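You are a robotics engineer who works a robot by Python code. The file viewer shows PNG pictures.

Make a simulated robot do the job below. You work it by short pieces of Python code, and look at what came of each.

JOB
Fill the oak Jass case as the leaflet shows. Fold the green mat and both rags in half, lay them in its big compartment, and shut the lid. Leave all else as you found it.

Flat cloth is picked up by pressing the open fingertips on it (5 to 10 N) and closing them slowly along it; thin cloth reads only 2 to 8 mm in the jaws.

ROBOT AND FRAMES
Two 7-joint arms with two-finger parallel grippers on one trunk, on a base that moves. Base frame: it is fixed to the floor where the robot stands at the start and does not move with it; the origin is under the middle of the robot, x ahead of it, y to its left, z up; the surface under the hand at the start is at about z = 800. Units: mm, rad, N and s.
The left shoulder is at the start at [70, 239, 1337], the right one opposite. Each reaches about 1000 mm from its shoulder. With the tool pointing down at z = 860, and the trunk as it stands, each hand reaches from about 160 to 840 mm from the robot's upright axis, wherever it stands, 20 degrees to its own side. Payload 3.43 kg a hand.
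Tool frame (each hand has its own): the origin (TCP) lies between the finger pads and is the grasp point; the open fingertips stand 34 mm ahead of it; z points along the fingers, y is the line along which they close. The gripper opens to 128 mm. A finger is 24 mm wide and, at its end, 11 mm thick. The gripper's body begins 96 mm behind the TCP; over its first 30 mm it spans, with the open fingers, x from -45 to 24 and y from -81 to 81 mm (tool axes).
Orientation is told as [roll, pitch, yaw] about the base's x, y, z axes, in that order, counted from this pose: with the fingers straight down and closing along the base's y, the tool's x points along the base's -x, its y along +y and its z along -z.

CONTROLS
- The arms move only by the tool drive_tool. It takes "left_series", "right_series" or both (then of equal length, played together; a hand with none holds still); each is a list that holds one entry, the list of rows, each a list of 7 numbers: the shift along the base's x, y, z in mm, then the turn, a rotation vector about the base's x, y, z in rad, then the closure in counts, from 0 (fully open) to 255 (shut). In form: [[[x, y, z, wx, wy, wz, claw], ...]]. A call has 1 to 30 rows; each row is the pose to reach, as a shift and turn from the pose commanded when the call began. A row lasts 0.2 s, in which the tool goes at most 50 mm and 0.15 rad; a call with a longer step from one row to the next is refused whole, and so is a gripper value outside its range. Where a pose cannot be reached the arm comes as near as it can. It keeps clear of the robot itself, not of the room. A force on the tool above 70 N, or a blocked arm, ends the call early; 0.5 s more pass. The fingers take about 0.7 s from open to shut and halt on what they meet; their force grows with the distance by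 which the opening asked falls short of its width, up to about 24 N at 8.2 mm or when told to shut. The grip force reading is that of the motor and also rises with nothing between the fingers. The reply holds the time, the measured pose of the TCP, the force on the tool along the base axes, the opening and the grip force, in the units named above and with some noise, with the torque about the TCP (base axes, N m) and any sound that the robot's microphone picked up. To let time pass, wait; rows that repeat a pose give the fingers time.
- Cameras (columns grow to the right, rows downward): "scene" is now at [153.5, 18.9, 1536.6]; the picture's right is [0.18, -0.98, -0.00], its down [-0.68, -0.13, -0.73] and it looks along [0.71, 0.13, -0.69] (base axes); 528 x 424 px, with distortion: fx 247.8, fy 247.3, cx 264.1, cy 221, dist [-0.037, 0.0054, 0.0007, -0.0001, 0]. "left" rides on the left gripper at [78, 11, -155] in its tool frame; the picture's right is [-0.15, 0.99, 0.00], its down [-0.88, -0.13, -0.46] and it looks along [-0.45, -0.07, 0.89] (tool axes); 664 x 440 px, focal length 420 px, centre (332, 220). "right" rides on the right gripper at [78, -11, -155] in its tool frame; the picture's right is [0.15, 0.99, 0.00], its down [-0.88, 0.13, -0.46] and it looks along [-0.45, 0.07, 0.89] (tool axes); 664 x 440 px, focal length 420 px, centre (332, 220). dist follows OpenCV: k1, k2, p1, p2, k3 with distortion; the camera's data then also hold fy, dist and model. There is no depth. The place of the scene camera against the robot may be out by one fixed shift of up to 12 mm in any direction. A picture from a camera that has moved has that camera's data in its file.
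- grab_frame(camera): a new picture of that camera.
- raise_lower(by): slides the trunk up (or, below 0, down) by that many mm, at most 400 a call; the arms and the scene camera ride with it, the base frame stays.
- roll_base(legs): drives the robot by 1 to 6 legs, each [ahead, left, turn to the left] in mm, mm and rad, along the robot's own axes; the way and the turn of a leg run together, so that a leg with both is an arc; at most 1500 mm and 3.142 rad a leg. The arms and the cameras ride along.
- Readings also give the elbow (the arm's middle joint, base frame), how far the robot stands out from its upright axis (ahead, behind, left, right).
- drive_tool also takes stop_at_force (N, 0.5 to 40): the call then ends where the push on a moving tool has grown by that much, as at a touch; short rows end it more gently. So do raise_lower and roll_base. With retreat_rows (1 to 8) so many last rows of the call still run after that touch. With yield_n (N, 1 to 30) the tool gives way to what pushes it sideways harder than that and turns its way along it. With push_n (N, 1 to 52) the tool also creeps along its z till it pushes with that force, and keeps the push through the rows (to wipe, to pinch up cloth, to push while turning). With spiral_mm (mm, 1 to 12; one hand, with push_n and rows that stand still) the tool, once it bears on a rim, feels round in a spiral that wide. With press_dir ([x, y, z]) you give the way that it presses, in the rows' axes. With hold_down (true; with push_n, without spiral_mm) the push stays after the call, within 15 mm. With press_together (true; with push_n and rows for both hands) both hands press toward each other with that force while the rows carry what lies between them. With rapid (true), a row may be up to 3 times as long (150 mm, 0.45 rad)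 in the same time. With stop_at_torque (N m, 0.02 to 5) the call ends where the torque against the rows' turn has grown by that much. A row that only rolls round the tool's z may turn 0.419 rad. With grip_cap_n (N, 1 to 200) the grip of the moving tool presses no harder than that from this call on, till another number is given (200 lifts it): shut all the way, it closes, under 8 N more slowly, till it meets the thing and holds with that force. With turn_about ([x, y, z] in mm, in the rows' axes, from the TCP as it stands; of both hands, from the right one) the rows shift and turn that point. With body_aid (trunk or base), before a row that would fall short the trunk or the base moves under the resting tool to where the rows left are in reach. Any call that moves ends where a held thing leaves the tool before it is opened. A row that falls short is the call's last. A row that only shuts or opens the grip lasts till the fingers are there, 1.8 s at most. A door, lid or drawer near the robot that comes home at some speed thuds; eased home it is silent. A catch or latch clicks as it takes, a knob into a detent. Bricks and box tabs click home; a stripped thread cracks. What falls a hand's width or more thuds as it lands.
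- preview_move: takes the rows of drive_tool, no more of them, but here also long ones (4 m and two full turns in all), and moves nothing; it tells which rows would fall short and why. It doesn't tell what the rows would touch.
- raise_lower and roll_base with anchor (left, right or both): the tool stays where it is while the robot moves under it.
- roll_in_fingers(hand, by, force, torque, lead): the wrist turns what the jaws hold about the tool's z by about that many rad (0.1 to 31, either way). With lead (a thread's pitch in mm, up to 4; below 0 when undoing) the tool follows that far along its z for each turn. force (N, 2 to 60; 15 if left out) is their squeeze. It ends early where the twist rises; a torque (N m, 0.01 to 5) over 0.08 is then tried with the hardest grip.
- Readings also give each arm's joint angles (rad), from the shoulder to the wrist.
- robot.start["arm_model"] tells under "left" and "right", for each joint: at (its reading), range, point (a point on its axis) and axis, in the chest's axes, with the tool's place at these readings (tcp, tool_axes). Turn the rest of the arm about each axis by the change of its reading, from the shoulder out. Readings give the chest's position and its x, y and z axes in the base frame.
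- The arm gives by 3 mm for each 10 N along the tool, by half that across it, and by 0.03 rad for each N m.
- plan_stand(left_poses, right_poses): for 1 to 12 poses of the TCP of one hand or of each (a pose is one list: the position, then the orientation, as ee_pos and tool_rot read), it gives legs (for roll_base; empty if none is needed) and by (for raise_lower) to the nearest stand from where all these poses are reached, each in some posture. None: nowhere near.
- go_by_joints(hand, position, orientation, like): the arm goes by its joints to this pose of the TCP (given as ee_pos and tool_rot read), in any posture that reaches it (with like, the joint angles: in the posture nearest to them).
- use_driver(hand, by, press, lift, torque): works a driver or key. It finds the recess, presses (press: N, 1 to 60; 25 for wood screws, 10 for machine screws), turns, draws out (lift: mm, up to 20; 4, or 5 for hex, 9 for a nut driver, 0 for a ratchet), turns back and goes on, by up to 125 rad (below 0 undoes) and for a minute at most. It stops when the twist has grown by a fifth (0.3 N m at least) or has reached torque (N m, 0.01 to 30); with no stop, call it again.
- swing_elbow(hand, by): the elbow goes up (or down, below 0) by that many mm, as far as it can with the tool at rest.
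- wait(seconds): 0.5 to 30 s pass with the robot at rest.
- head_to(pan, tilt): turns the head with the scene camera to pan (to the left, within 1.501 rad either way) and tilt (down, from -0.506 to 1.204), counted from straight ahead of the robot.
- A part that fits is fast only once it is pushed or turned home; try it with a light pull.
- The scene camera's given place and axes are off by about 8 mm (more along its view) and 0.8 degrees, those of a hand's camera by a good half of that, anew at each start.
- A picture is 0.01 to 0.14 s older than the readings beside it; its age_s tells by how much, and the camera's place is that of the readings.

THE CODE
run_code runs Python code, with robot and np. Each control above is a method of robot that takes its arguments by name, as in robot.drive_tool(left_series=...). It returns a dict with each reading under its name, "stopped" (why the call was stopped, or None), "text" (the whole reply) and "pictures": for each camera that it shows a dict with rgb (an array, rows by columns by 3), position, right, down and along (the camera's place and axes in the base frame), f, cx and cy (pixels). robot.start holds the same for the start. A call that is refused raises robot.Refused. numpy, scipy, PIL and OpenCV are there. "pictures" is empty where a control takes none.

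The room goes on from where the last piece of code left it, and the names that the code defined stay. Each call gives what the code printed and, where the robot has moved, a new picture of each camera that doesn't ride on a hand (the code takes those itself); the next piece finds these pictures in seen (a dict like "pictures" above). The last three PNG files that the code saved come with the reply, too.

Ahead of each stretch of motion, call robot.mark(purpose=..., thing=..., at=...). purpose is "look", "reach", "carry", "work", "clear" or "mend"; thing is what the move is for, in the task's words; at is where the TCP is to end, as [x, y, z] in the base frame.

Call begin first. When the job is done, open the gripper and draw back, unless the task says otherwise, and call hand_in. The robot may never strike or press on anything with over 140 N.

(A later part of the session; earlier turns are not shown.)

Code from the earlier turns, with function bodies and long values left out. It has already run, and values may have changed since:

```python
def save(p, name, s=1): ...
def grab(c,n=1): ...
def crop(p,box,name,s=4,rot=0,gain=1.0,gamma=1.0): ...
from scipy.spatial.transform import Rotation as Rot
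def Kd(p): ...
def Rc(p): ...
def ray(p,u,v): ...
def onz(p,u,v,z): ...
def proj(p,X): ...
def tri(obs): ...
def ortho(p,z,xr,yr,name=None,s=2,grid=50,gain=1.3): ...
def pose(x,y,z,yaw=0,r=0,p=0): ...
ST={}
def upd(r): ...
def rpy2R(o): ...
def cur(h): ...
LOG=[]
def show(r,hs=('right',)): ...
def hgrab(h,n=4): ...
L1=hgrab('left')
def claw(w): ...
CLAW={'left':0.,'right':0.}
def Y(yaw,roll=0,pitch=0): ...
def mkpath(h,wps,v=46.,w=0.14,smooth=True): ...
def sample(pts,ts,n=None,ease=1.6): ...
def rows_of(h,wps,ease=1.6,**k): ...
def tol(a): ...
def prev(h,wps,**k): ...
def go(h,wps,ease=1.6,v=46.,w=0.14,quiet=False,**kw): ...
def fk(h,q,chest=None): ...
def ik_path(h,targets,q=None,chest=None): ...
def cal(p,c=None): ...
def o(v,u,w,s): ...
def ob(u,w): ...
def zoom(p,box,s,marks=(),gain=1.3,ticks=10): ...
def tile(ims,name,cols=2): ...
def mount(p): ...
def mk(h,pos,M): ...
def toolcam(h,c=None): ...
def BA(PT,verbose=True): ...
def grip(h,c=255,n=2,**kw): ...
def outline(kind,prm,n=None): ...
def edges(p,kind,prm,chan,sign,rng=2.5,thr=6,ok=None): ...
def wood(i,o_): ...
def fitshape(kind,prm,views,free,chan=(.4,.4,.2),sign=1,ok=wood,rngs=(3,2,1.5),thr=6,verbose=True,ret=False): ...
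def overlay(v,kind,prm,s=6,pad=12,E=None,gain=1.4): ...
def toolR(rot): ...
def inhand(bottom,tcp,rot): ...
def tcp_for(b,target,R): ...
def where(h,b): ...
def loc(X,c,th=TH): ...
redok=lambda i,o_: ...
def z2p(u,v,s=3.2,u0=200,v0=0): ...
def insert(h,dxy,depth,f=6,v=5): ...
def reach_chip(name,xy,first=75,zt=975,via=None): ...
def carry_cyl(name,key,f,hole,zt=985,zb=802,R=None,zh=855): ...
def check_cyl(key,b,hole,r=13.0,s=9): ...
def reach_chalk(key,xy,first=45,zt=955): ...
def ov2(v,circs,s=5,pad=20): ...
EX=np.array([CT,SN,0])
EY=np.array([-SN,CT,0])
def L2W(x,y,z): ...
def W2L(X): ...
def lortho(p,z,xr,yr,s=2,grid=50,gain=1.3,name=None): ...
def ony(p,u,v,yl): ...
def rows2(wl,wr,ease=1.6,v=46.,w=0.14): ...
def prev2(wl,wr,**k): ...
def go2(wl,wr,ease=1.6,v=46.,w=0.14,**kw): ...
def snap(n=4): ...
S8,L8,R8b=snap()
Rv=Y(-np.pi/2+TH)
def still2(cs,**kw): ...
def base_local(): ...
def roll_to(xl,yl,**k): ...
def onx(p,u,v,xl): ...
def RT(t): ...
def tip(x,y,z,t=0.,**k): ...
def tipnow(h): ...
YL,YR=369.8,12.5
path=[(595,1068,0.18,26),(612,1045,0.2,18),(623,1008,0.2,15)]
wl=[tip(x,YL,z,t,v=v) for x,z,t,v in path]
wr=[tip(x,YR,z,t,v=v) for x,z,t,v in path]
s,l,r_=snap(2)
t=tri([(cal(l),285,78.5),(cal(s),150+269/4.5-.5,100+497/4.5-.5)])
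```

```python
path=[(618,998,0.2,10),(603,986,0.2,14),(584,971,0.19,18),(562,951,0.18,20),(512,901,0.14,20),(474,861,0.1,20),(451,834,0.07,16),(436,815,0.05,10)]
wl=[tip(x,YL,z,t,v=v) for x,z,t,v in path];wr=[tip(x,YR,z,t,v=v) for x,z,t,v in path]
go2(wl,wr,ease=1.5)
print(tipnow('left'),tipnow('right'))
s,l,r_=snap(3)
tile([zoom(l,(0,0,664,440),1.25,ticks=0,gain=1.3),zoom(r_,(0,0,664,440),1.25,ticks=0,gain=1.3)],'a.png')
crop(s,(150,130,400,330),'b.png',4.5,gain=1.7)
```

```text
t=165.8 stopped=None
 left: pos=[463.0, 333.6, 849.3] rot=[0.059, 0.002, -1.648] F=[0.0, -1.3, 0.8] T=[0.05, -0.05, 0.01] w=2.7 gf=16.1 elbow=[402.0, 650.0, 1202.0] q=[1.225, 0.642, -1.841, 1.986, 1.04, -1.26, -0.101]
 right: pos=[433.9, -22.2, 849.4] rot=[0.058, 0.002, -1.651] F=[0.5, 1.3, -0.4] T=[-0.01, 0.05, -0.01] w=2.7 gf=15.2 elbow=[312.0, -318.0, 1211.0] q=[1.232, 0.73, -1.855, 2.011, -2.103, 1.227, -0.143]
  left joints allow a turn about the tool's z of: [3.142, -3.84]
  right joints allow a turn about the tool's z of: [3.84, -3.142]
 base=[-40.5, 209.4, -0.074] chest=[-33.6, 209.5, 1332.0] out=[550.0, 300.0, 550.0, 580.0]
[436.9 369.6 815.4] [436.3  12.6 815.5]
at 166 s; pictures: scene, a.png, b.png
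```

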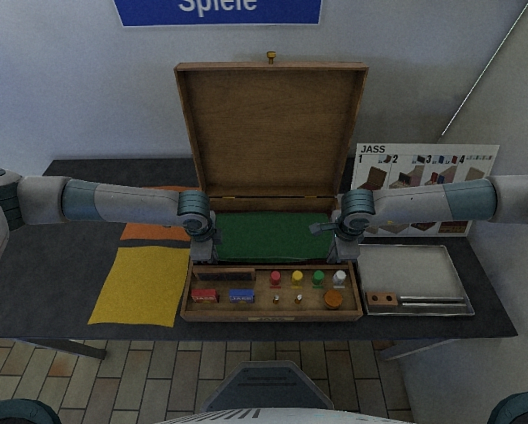

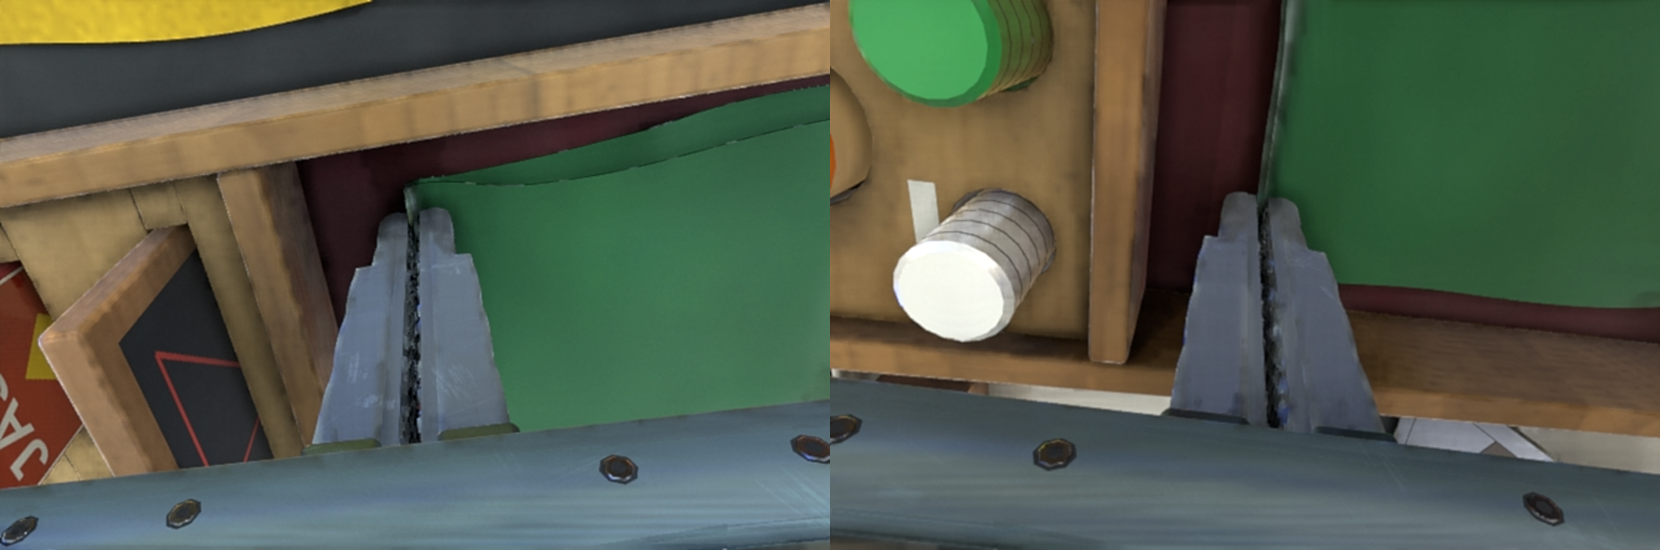

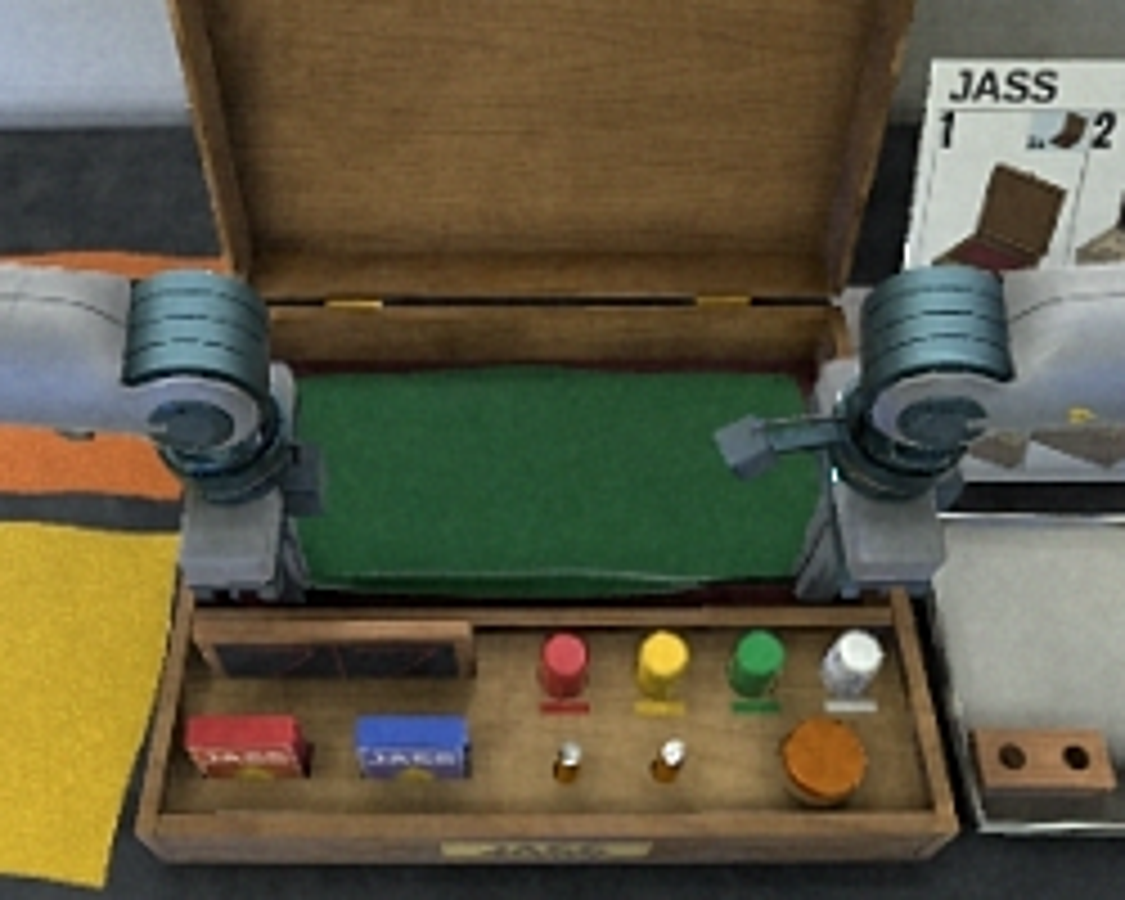

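```python
robot.mark(purpose="clear",thing="green mat",at=L2W(400,200,985).round().tolist())
rows=[[[*map(float,-3*EX),0,0,0,claw(16)]]*2]
show(robot.drive_tool(left_series=rows,right_series=rows),('left','right'));CLAW['left']=CLAW['right']=claw(16)
wl=[dict(d=[0,0,25],v=14),dict(p=L2W(440,YL,935),v=30),dict(p=L2W(400,420,985),R=Rv,c=claw(42))]
wr=[dict(d=[0,0,25],v=14),dict(p=L2W(440,YR+10,945),v=30),dict(p=L2W(400,224,985),R=Rv,c=claw(42))]
prev2(wl,wr)
go2(wl,wr)
s,l,r_=snap(4)
tile([zoom(l,(0,0,664,440),1.25,ticks=0,gain=1.3),zoom(r_,(0,0,664,440),1.25,ticks=0,gain=1.3)],'a.png')
crop(s,(150,130,400,330),'b.png',4.5,gain=1.7)
```

```text
t=166.3 stopped=None
 left: pos=[460.1, 333.9, 849.3] rot=[0.049, 0.002, -1.648] F=[0.4, -0.5, 0.0] T=[0.09, 0.08, 0.01] w=15.6 gf=0.1 elbow=[402.0, 650.0, 1202.0] q=[1.225, 0.642, -1.841, 1.988, 1.049, -1.262, -0.103]
 right: pos=[431.0, -22.3, 849.5] rot=[0.047, 0.002, -1.651] F=[0.0, -1.1, 0.2] T=[0.22, 0.02, 0.0] w=15.6 gf=0.1 elbow=[311.0, -319.0, 1211.0] q=[1.232, 0.73, -1.855, 2.012, -2.094, 1.229, -0.147]
  left joints allow a turn about the tool's z of: [3.142, -3.84]
  right joints allow a turn about the tool's z of: [3.84, -3.142]
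 base=[-40.5, 209.4, -0.074] chest=[-33.6, 209.6, 1332.0] out=[550.0, 300.0, 550.0, 580.0]
11 rows: every row is in reach
t=169.1 stopped=None
 left: pos=[432.0, 387.5, 984.9] rot=[0.005, -0.005, -1.655] F=[0.0, 0.0, 0.1] T=[0.0, -0.02, -0.01] w=40.6 gf=0.0 elbow=[377.0, 717.0, 1288.0] q=[1.447, 0.834, -1.77, 2.251, 1.311, -1.395, -0.133]
 right: pos=[415.8, 192.2, 984.6] rot=[0.009, -0.007, -1.653] F=[-0.5, -0.4, -0.4] T=[0.09, -0.09, 0.0] w=41.0 gf=0.1 elbow=[423.0, -142.0, 1259.0] q=[1.403, 0.26, -1.702, 2.018, -1.803, 1.494, 0.218]
  left joints allow a turn about the tool's z of: [2.967, -3.142]
  right joints allow a turn about the tool's z of: [2.967, -3.142]
 base=[-40.5, 209.4, -0.074] chest=[-33.4, 210.8, 1332.8] out=[560.0, 300.0, 610.0, 380.0]
at 169 s; pictures: scene, a.png, b.png
```

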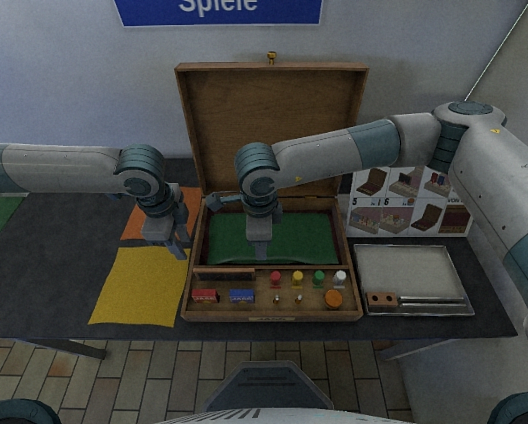

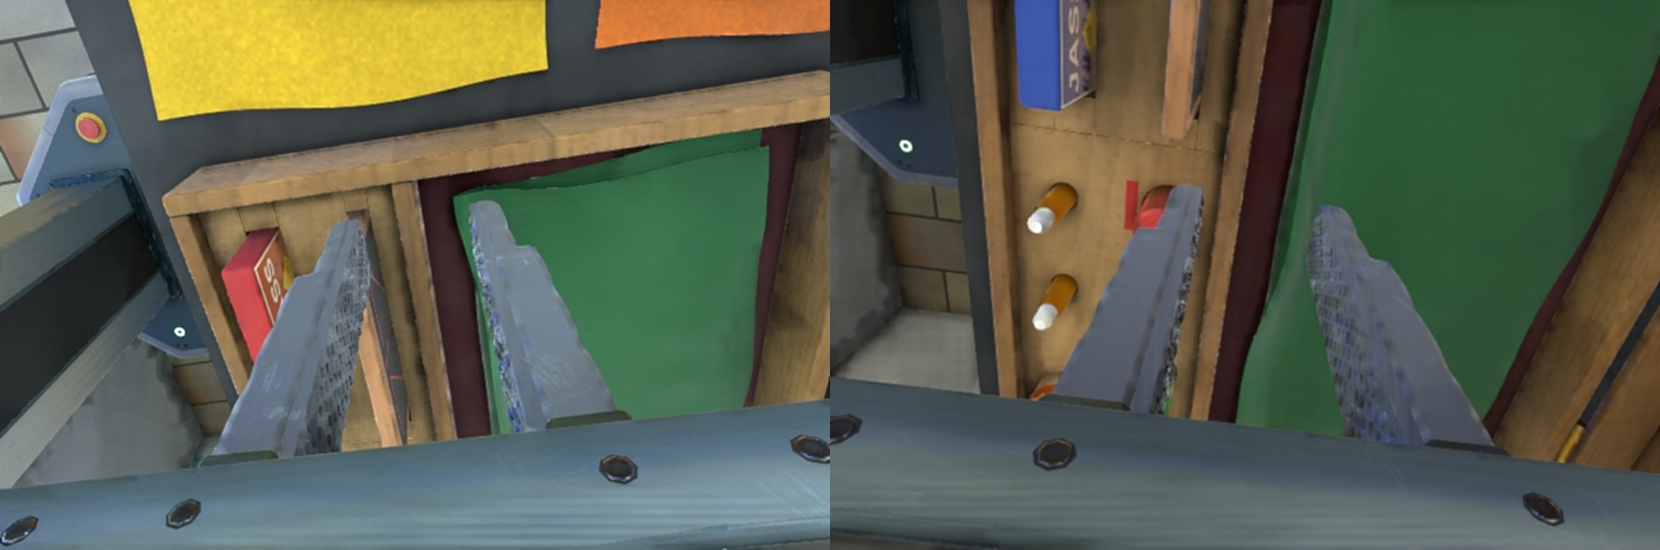

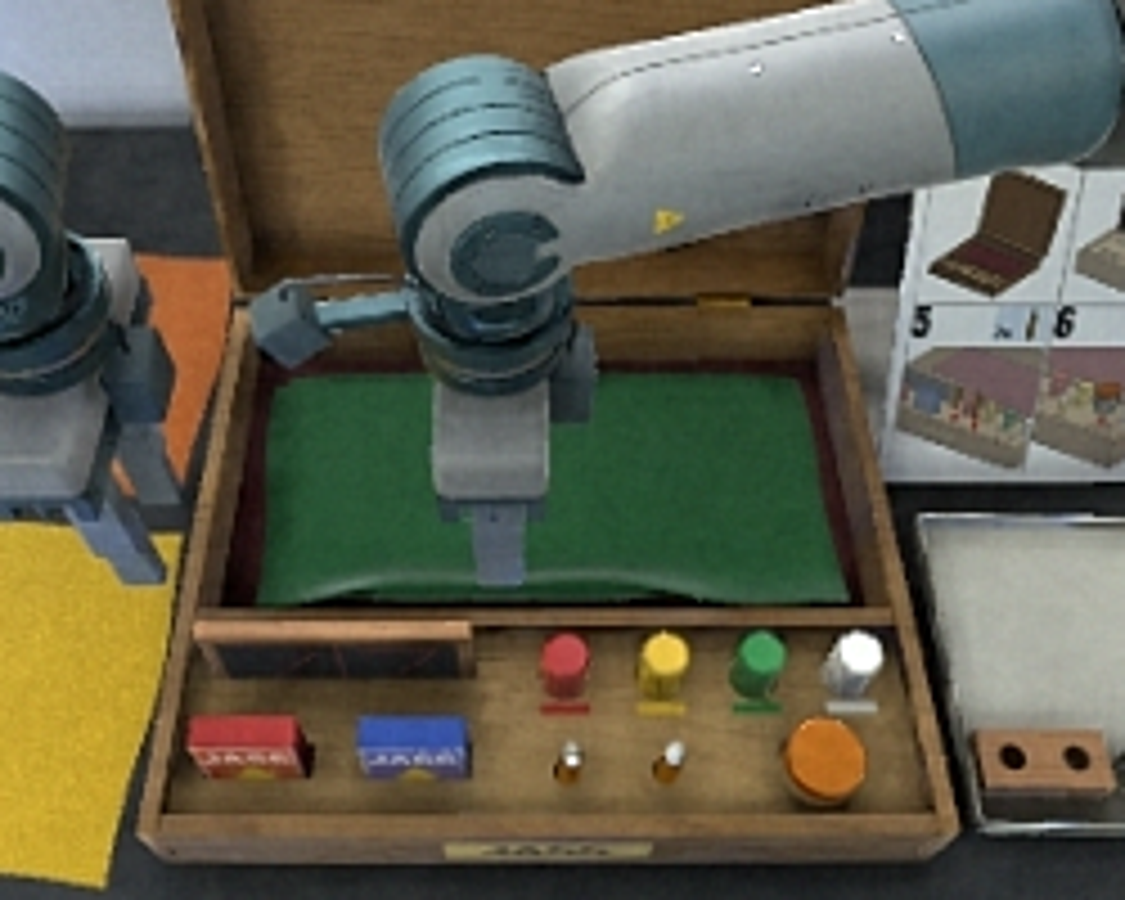

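```python
MAT=(s,l,r_)
robot.mark(purpose="reach",thing="yellow rag",at=L2W(370,480,836).round().tolist())
roll_to(-42,452)
s,l,r_=snap(4)
tile([lortho(p,801.5,(220,800),(430,730),2,20,1.0) for p in(l,L1,R8b)],'a.png',3)
```

```text
t=171.7 stopped=None
 left: pos=[466.7, 632.0, 984.8] rot=[0.005, -0.005, -1.655] F=[-0.3, -0.3, -0.7] T=[0.04, -0.07, -0.01] w=40.6 gf=0.1 elbow=[412.0, 961.0, 1288.0] q=[1.447, 0.834, -1.77, 2.251, 1.311, -1.395, -0.133]
 right: pos=[450.5, 436.5, 984.9] rot=[0.009, -0.007, -1.653] F=[0.5, -1.3, 0.1] T=[0.25, 0.11, -0.02] w=41.0 gf=0.0 elbow=[457.0, 102.0, 1259.0] q=[1.403, 0.26, -1.702, 2.018, -1.803, 1.494, 0.216]
 base=[-5.1, 453.2, -0.073] chest=[1.0, 455.5, 1332.8] out=[560.0, 300.0, 610.0, 380.0]
base local (array([-41.30102801, 451.34296836]), -0.073) [414.7 667.3 984.8] [414.2 471.1 984.9]
at 172 s; pictures: scene, a.png
```

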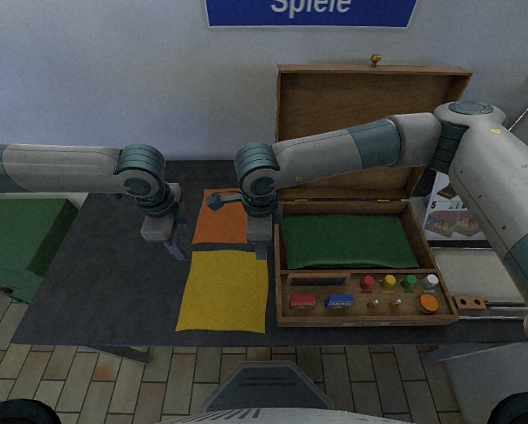

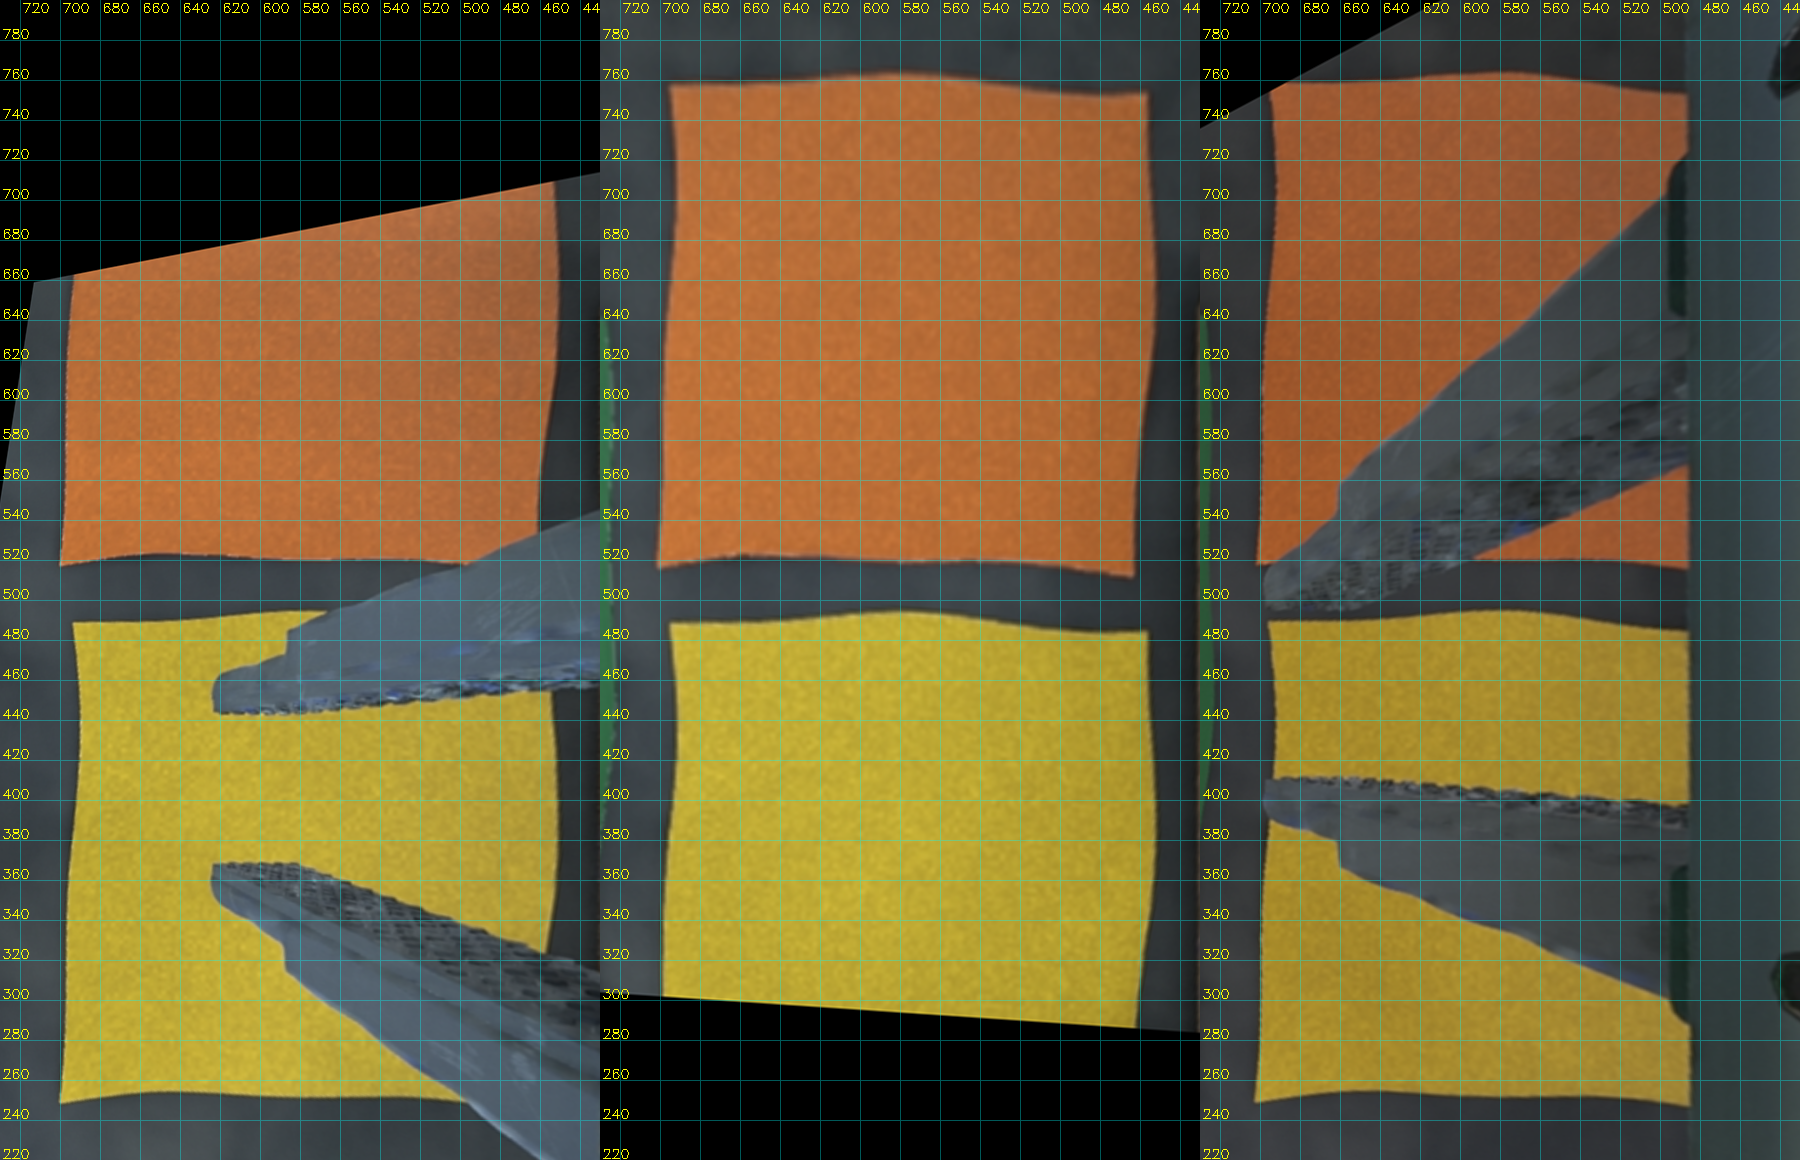

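```python
def pinch(xl,yl,xr,yr,name,via=None):
    wl=[dict(p=L2W(xl,yl,875),R=Rv,c=claw(42)),dict(p=L2W(xl,yl,839.5),v=18)];wr=[dict(p=L2W(xr,yr,875),R=Rv,c=claw(42)),dict(p=L2W(xr,yr,839.5),v=18)]
    if via: wl=via[0]+wl;wr=via[1]+wr
    a,b_=rows2(wl,wr);t=robot.preview_move(left_series=tol(a),right_series=tol(b_))['text'];print(t)
    assert 'every row' in t
    go2(wl,wr)
    robot.mark(purpose="work",thing=name,at=L2W(xr,yr,835).round().tolist())
    still2([claw(42)]*4,push_n=7)
    assert min(ST['left_contact_force'][2],ST['right_contact_force'][2])>3.5
    still2([claw(w) for w in(37,32,27,22,17,12,0,0)],push_n=7)
pinch(371,673,365.5,476,'yellow rag')
s,l,r_=snap(2)
tile([zoom(l,(0,0,664,440),1.25,ticks=0,gain=1.0),zoom(r_,(0,0,664,440),1.25,ticks=0,gain=1.0)],'a.png')
```

```text
every row is in reach
t=173.9 stopped=None
 left: pos=[423.6, 641.1, 839.4] rot=[0.002, 0.003, -1.655] F=[0.1, -0.7, 0.2] T=[0.13, 0.0, 0.01] w=40.6 gf=0.1 elbow=[395.0, 953.0, 1201.0] q=[1.176, 0.803, -1.899, 2.162, 0.967, -1.253, -0.073]
 right: pos=[402.3, 445.1, 839.5] rot=[-0.002, 0.0, -1.653] F=[-0.2, -1.0, -0.1] T=[0.2, -0.01, 0.0] w=41.0 gf=0.1 elbow=[428.0, 117.0, 1158.0] q=[1.164, 0.227, -1.866, 1.937, -2.091, 1.377, 0.26]
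  left joints allow a turn about the tool's z of: [3.316, -3.84]
  right joints allow a turn about the tool's z of: [3.316, -3.665]
 base=[-5.1, 453.1, -0.073] chest=[0.7, 456.2, 1333.5] out=[540.0, 300.0, 600.0, 370.0]
t=174.9 stopped=None
 left: pos=[423.6, 640.9, 836.4] rot=[0.003, 0.005, -1.653] F=[-0.9, 1.2, 8.7] T=[0.09, -0.1, -0.01] w=40.6 gf=0.0 elbow=[395.0, 952.0, 1199.0] q=[1.169, 0.799, -1.899, 2.152, 0.963, -1.25, -0.075]
 right: pos=[402.2, 444.8, 835.4] rot=[0.0, 0.0, -1.653] F=[0.5, -0.5, 9.0] T=[-0.04, 0.06, -0.01] w=41.0 gf=0.0 elbow=[427.0, 117.0, 1155.0] q=[1.157, 0.227, -1.869, 1.927, -2.098, 1.372, 0.253]
  left_mean force: [-0.28, 0.35, 3.51]
  right_mean force: [0.01, -0.47, 3.37]
  left joints allow a turn about the tool's z of: [3.316, -3.84]
  right joints allow a turn about the tool's z of: [3.316, -3.665]
 base=[-5.1, 453.1, -0.073] chest=[-0.7, 456.0, 1333.9] out=[540.0, 300.0, 600.0, 370.0]
t=182.7 stopped=None
 left: pos=[424.2, 640.2, 836.4] rot=[0.003, 0.0, -1.651] F=[-0.2, -0.6, 6.7] T=[0.06, 0.01, -0.01] w=3.1 gf=2.8 elbow=[394.0, 953.0, 1199.0] q=[1.168, 0.801, -1.895, 2.152, 0.963, -1.246, -0.075]
 right: pos=[401.8, 445.0, 835.4] rot=[-0.003, -0.003, -1.653] F=[-2.2, 0.1, 7.3] T=[0.05, 0.04, -0.01] w=4.3 gf=3.4 elbow=[427.0, 118.0, 1155.1] q=[1.157, 0.225, -1.868, 1.923, -2.091, 1.377, 0.251]
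  left_mean force: [-0.66, -0.37, 7.02]
  right_mean force: [-1.4, -0.07, 6.99]
  left joints allow a turn about the tool's z of: [3.316, -3.84]
  right joints allow a turn about the tool's z of: [3.316, -3.665]
 base=[-5.1, 453.1, -0.073] chest=[-0.7, 455.8, 1333.6] out=[540.0, 300.0, 600.0, 370.0]
at 183 s; pictures: scene, a.png
```

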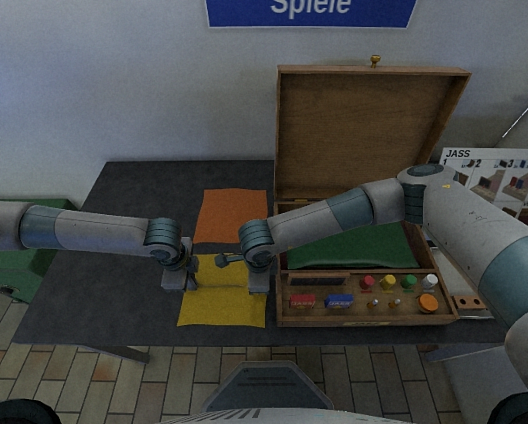

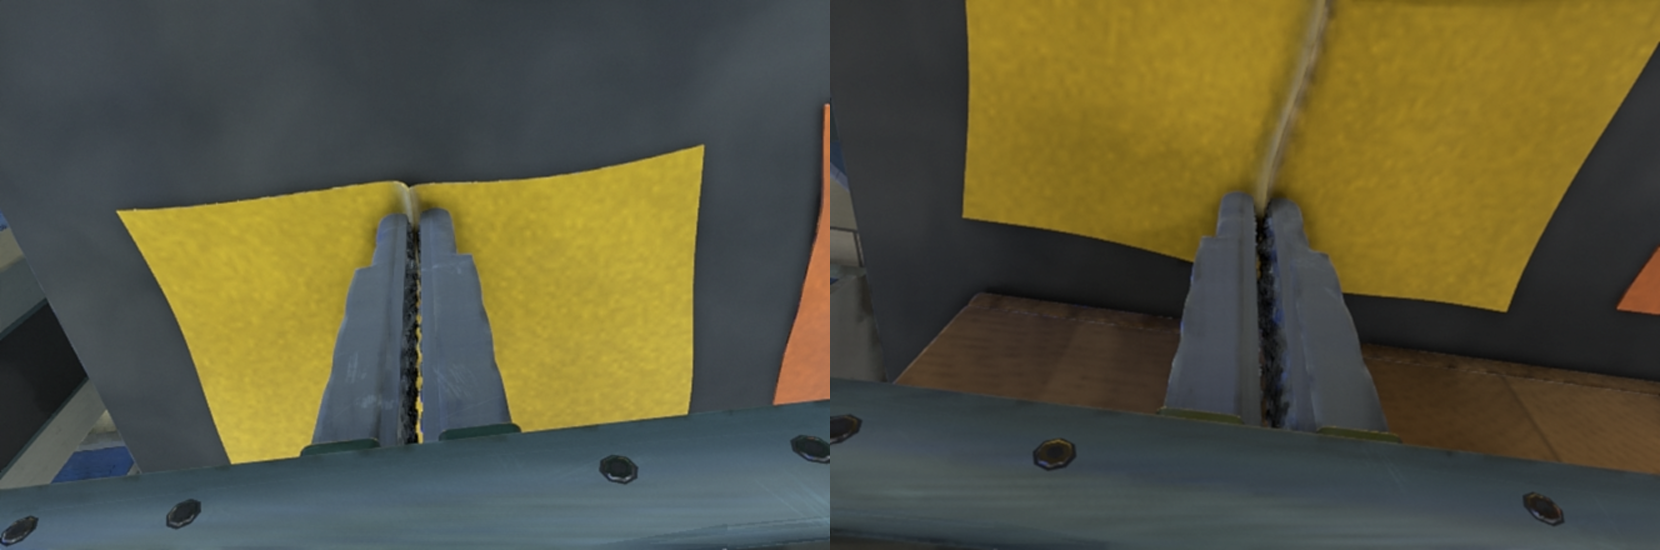

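```python
print(LOG[-1][:300])
show(robot.wait(seconds=0.5),('left','right'))
```

```text
clock: 182.7
left_ee_pos: [424.2, 640.2, 836.4]
left_tool_rot: [0.003, 0.0, -1.651]
left_contact_force: [-0.2, -0.6, 6.7]
left_mean force: [-0.66, -0.37, 7.02]
left_torque: [0.06, 0.01, -0.01]
left_width: 3.1
left_gripper_force: 2.8
left_joint angles: [1.168, 0.801, -1.895, 2.152, 0.963, -1.246, -0.
t=183.2 stopped=None
 left: pos=[424.2, 640.2, 836.4] rot=[0.003, 0.0, -1.651] F=[-0.6, -0.5, 6.7] T=[0.02, -0.05, -0.01] w=3.1 gf=2.5 elbow=[394.0, 953.0, 1199.0] q=[1.168, 0.801, -1.895, 2.152, 0.963, -1.246, -0.075]
 right: pos=[401.8, 445.0, 835.4] rot=[-0.003, -0.003, -1.653] F=[-2.4, -0.1, 7.7] T=[0.03, 0.02, -0.03] w=4.3 gf=2.9 elbow=[427.0, 118.0, 1155.1] q=[1.157, 0.223, -1.868, 1.923, -2.091, 1.377, 0.25]
  left_mean force: [-0.55, -0.73, 7.01]
  right_mean force: [-2.18, -0.03, 7.85]
 base=[-5.1, 453.1, -0.073] chest=[-0.8, 455.8, 1333.6] out=[540.0, 300.0, 600.0, 370.0]
at 183 s; pictures: scene
```

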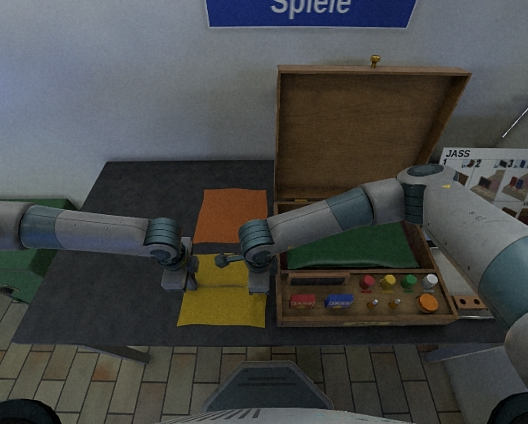

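```python
robot.mark(purpose="work",thing="yellow rag",at=L2W(368,476,1050).round().tolist())
go2([dict(d=[0,0,27],v=10)],[dict(d=[0,0,27],v=10)],ease=1)
s,l,r_=snap(2)
tile([zoom(l,(0,0,664,440),1.25,ticks=0,gain=1.0),zoom(r_,(0,0,664,440),1.25,ticks=0,gain=1.0)],'a.png')
crop(s,(150,200,330,340),'b.png',6,gain=1.5)
```

```text
t=184.6 stopped=None
 left: pos=[423.5, 640.4, 861.2] rot=[0.002, -0.002, -1.651] F=[0.2, -0.7, -0.8] T=[0.05, 0.05, -0.01] w=2.3 gf=23.7 elbow=[395.0, 958.0, 1211.0] q=[1.204, 0.819, -1.876, 2.203, 1.002, -1.283, -0.066]
 right: pos=[402.5, 444.4, 860.1] rot=[-0.002, -0.002, -1.653] F=[-0.4, 0.1, -0.3] T=[0.07, -0.08, -0.02] w=2.3 gf=23.9 elbow=[432.1, 115.0, 1168.0] q=[1.19, 0.232, -1.841, 1.972, -2.061, 1.408, 0.271]
  left joints allow a turn about the tool's z of: [3.142, -3.665]
  right joints allow a turn about the tool's z of: [3.142, -3.665]
 base=[-5.0, 453.1, -0.073] chest=[0.8, 456.1, 1333.5] out=[540.0, 300.0, 610.0, 380.0]
at 185 s; pictures: scene, a.png, b.png
```

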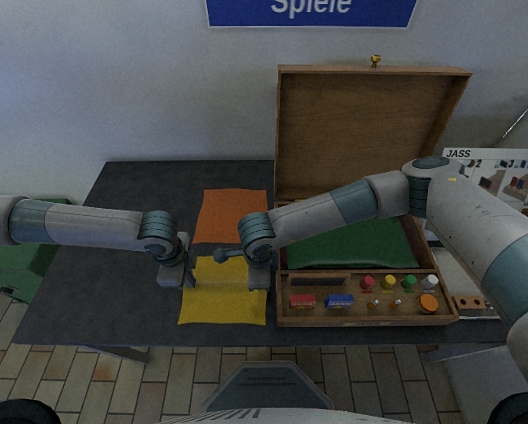

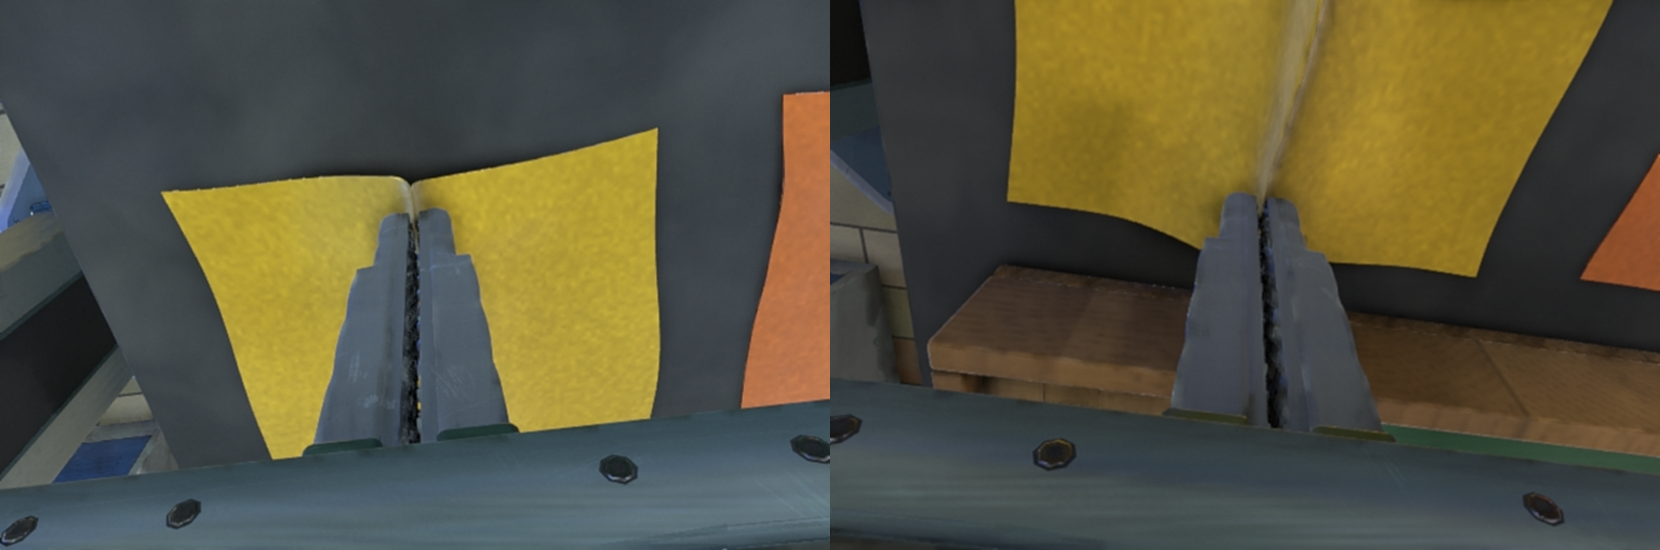

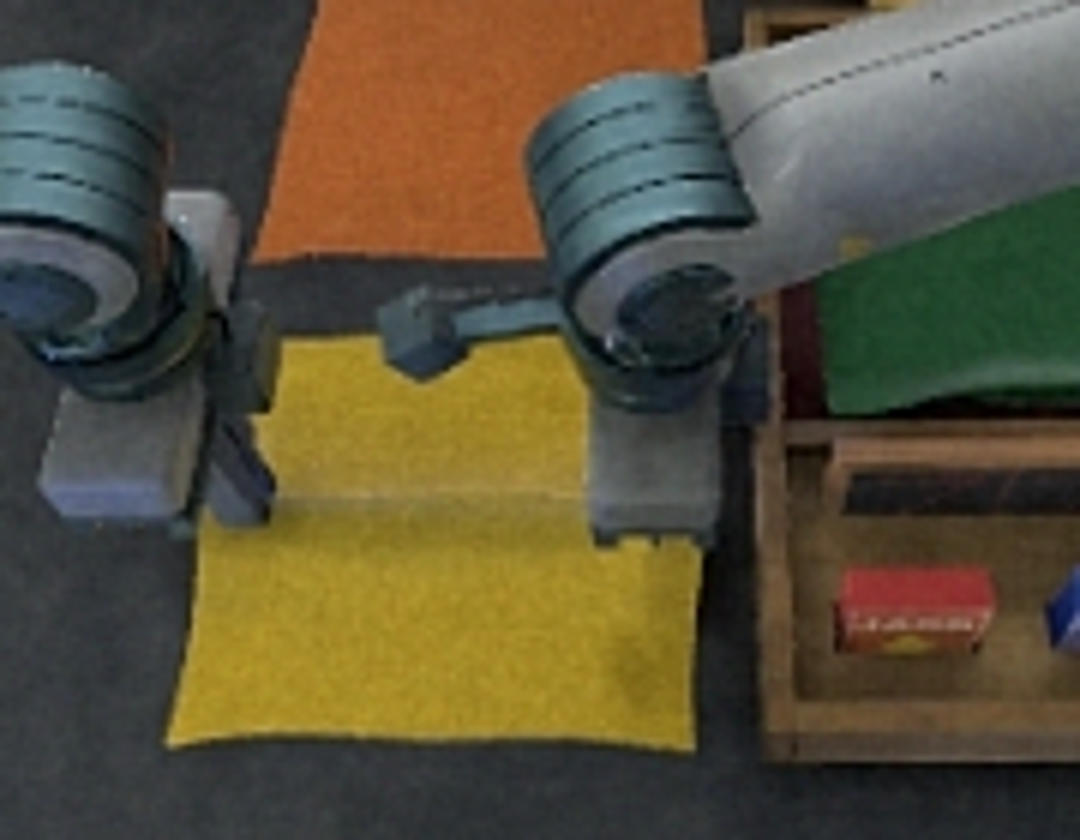

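```python
def both(path,sp=197.5):
    wl=[tip(x,y+sp/2,z,t,v=v) for x,y,z,t,v in path];wr=[tip(x,y-sp/2,z,t,v=v) for x,y,z,t,v in path]; return wl,wr
lift=[(368,574.5,925,0,26),(420,570,1000,0,26)]
carry=[(500,500,1000,0.05,36),(590,160,990,0.15,40),(612,128,965,0.18,22),(617,128,936,0.2,15)]
lay=[(612,128,924,0.2,40),(512,128,820,0.2,40)]
wl,wr=both(lift+carry+lay)
a,b_=rows2(wl,wr,ease=0); print(robot.preview_move(left_series=tol(a[::2]),right_series=tol(b_[::2]))['text'],len(a))
go2(*both(lift))
s,l,r_=snap(2)
tile([zoom(l,(0,0,664,440),1.25,ticks=0,gain=1.0),zoom(r_,(0,0,664,440),1.25,ticks=0,gain=1.0)],'a.png')
crop(s,(140,150,320,300),'b.png',6,gain=1.5)
```

```text
every row is in reach 27
t=186.9 stopped=None
 left: pos=[472.6, 633.3, 1033.7] rot=[-0.003, 0.005, -1.651] F=[-0.4, -0.8, -0.7] T=[0.1, -0.07, -0.01] w=2.3 gf=23.5 elbow=[414.0, 962.0, 1313.0] q=[1.522, 0.84, -1.703, 2.262, 1.436, -1.468, -0.147]
 right: pos=[456.1, 436.9, 1034.1] rot=[-0.002, -0.002, -1.653] F=[0.0, -0.8, 0.0] T=[0.24, -0.02, -0.01] w=2.3 gf=24.0 elbow=[460.0, 99.0, 1284.0] q=[1.459, 0.269, -1.62, 2.03, -1.703, 1.55, 0.202]
  left joints allow a turn about the tool's z of: [2.793, -3.142]
  right joints allow a turn about the tool's z of: [2.793, -3.142]
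 base=[-5.1, 453.1, -0.073] chest=[1.2, 456.1, 1332.1] out=[560.0, 300.0, 610.0, 380.0]
at 188 s; pictures: scene, a.png, b.png
```

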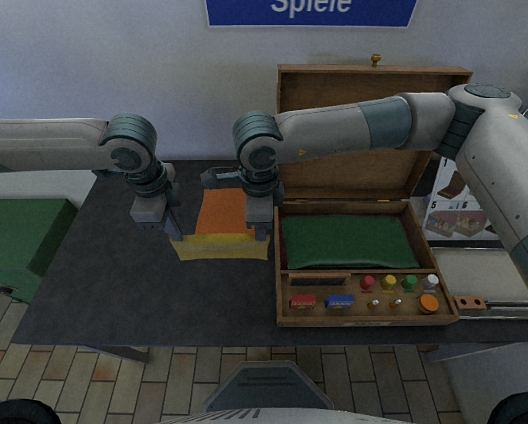

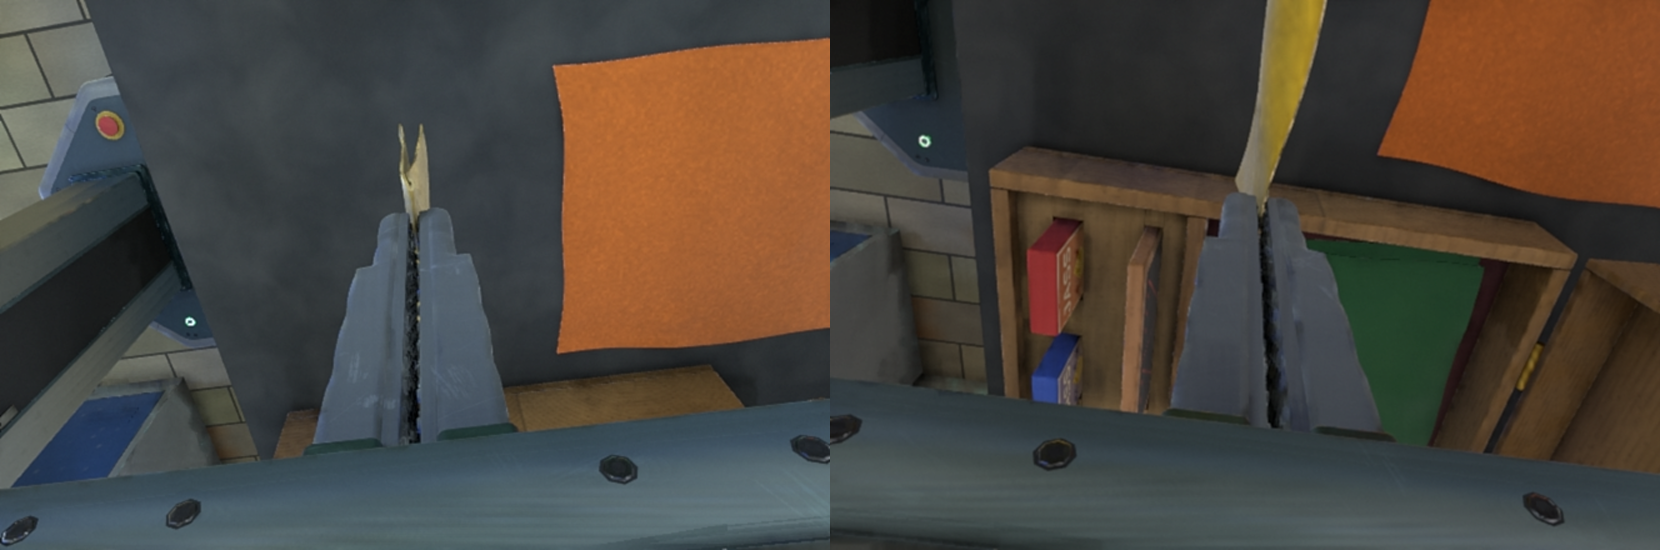

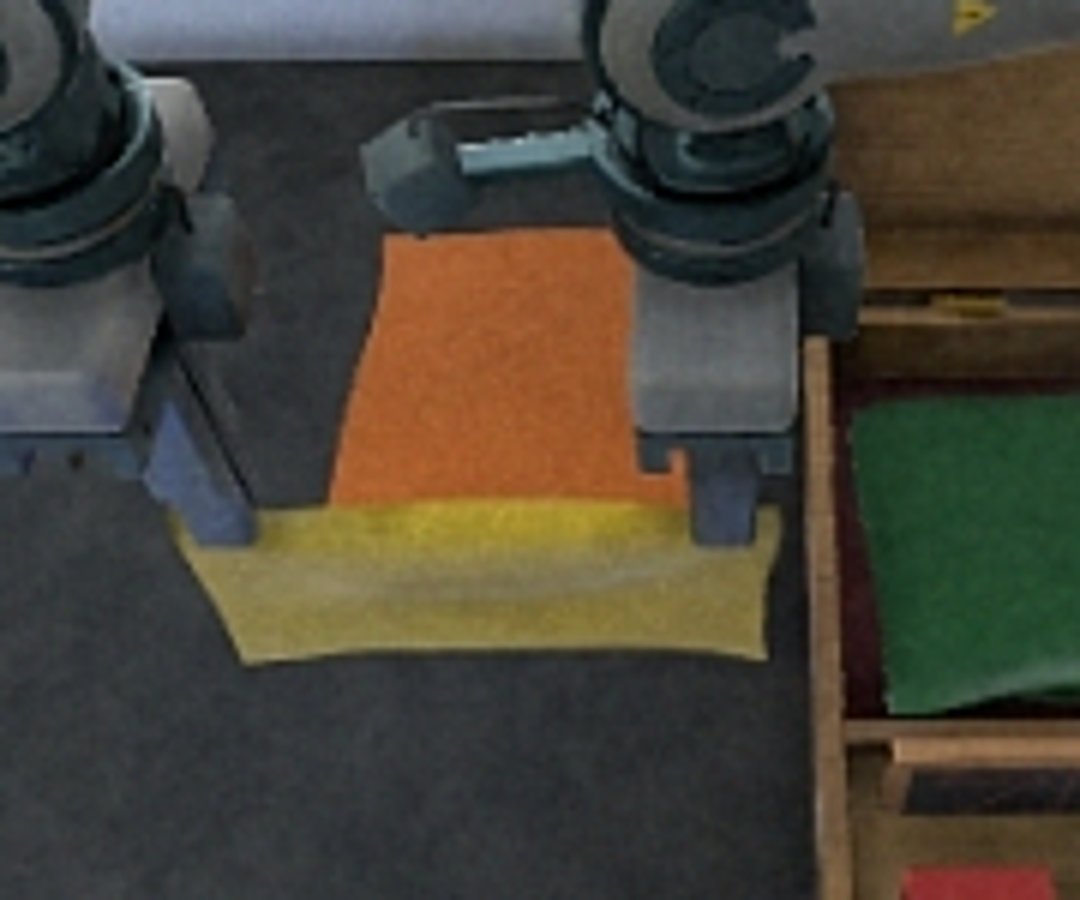

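```python
robot.mark(purpose="carry",thing="yellow rag",at=L2W(500,29,852).round().tolist())
carry=[(490,500,1000,0.05,34),(585,170,990,0.15,38),(608,130,966,0.18,20),(615,128,935,0.2,14)]
go2(*both(carry,197),ease=2.5)
print(tipnow('left'),tipnow('right'))
s,l,r_=snap(2)
tile([zoom(l,(0,0,664,440),1.25,ticks=0,gain=1.2),zoom(r_,(0,0,664,440),1.25,ticks=0,gain=1.2)],'a.png')
crop(s,(270,130,450,290),'b.png',6,gain=1.6)
```

```text
t=192.8 stopped=None
 left: pos=[623.5, 177.0, 968.4] rot=[0.204, -0.003, -1.649] F=[0.4, -0.8, 0.3] T=[0.1, 0.1, 0.01] w=2.3 gf=23.8 elbow=[462.0, 500.0, 1261.0] q=[1.401, -0.307, -1.709, 0.937, 1.288, -1.342, -0.272]
 right: pos=[608.5, -19.4, 968.6] rot=[0.202, 0.003, -1.642] F=[0.0, -1.4, -0.4] T=[0.3, 0.01, 0.04] w=2.3 gf=24.1 elbow=[261.0, -158.0, 1283.0] q=[1.377, 1.04, -1.639, 1.653, -1.82, 1.18, -0.902]
  left joints allow a turn about the tool's z of: [2.618, -3.491]
  right joints allow a turn about the tool's z of: [4.014, -2.094]
 base=[-5.1, 453.1, -0.073] chest=[1.2, 451.3, 1331.8] out=[690.0, 300.0, 310.0, 670.0]
[614.2 226.2 935.1] [614.9  29.5 935.3]
at 194 s; pictures: scene, a.png, b.png
```

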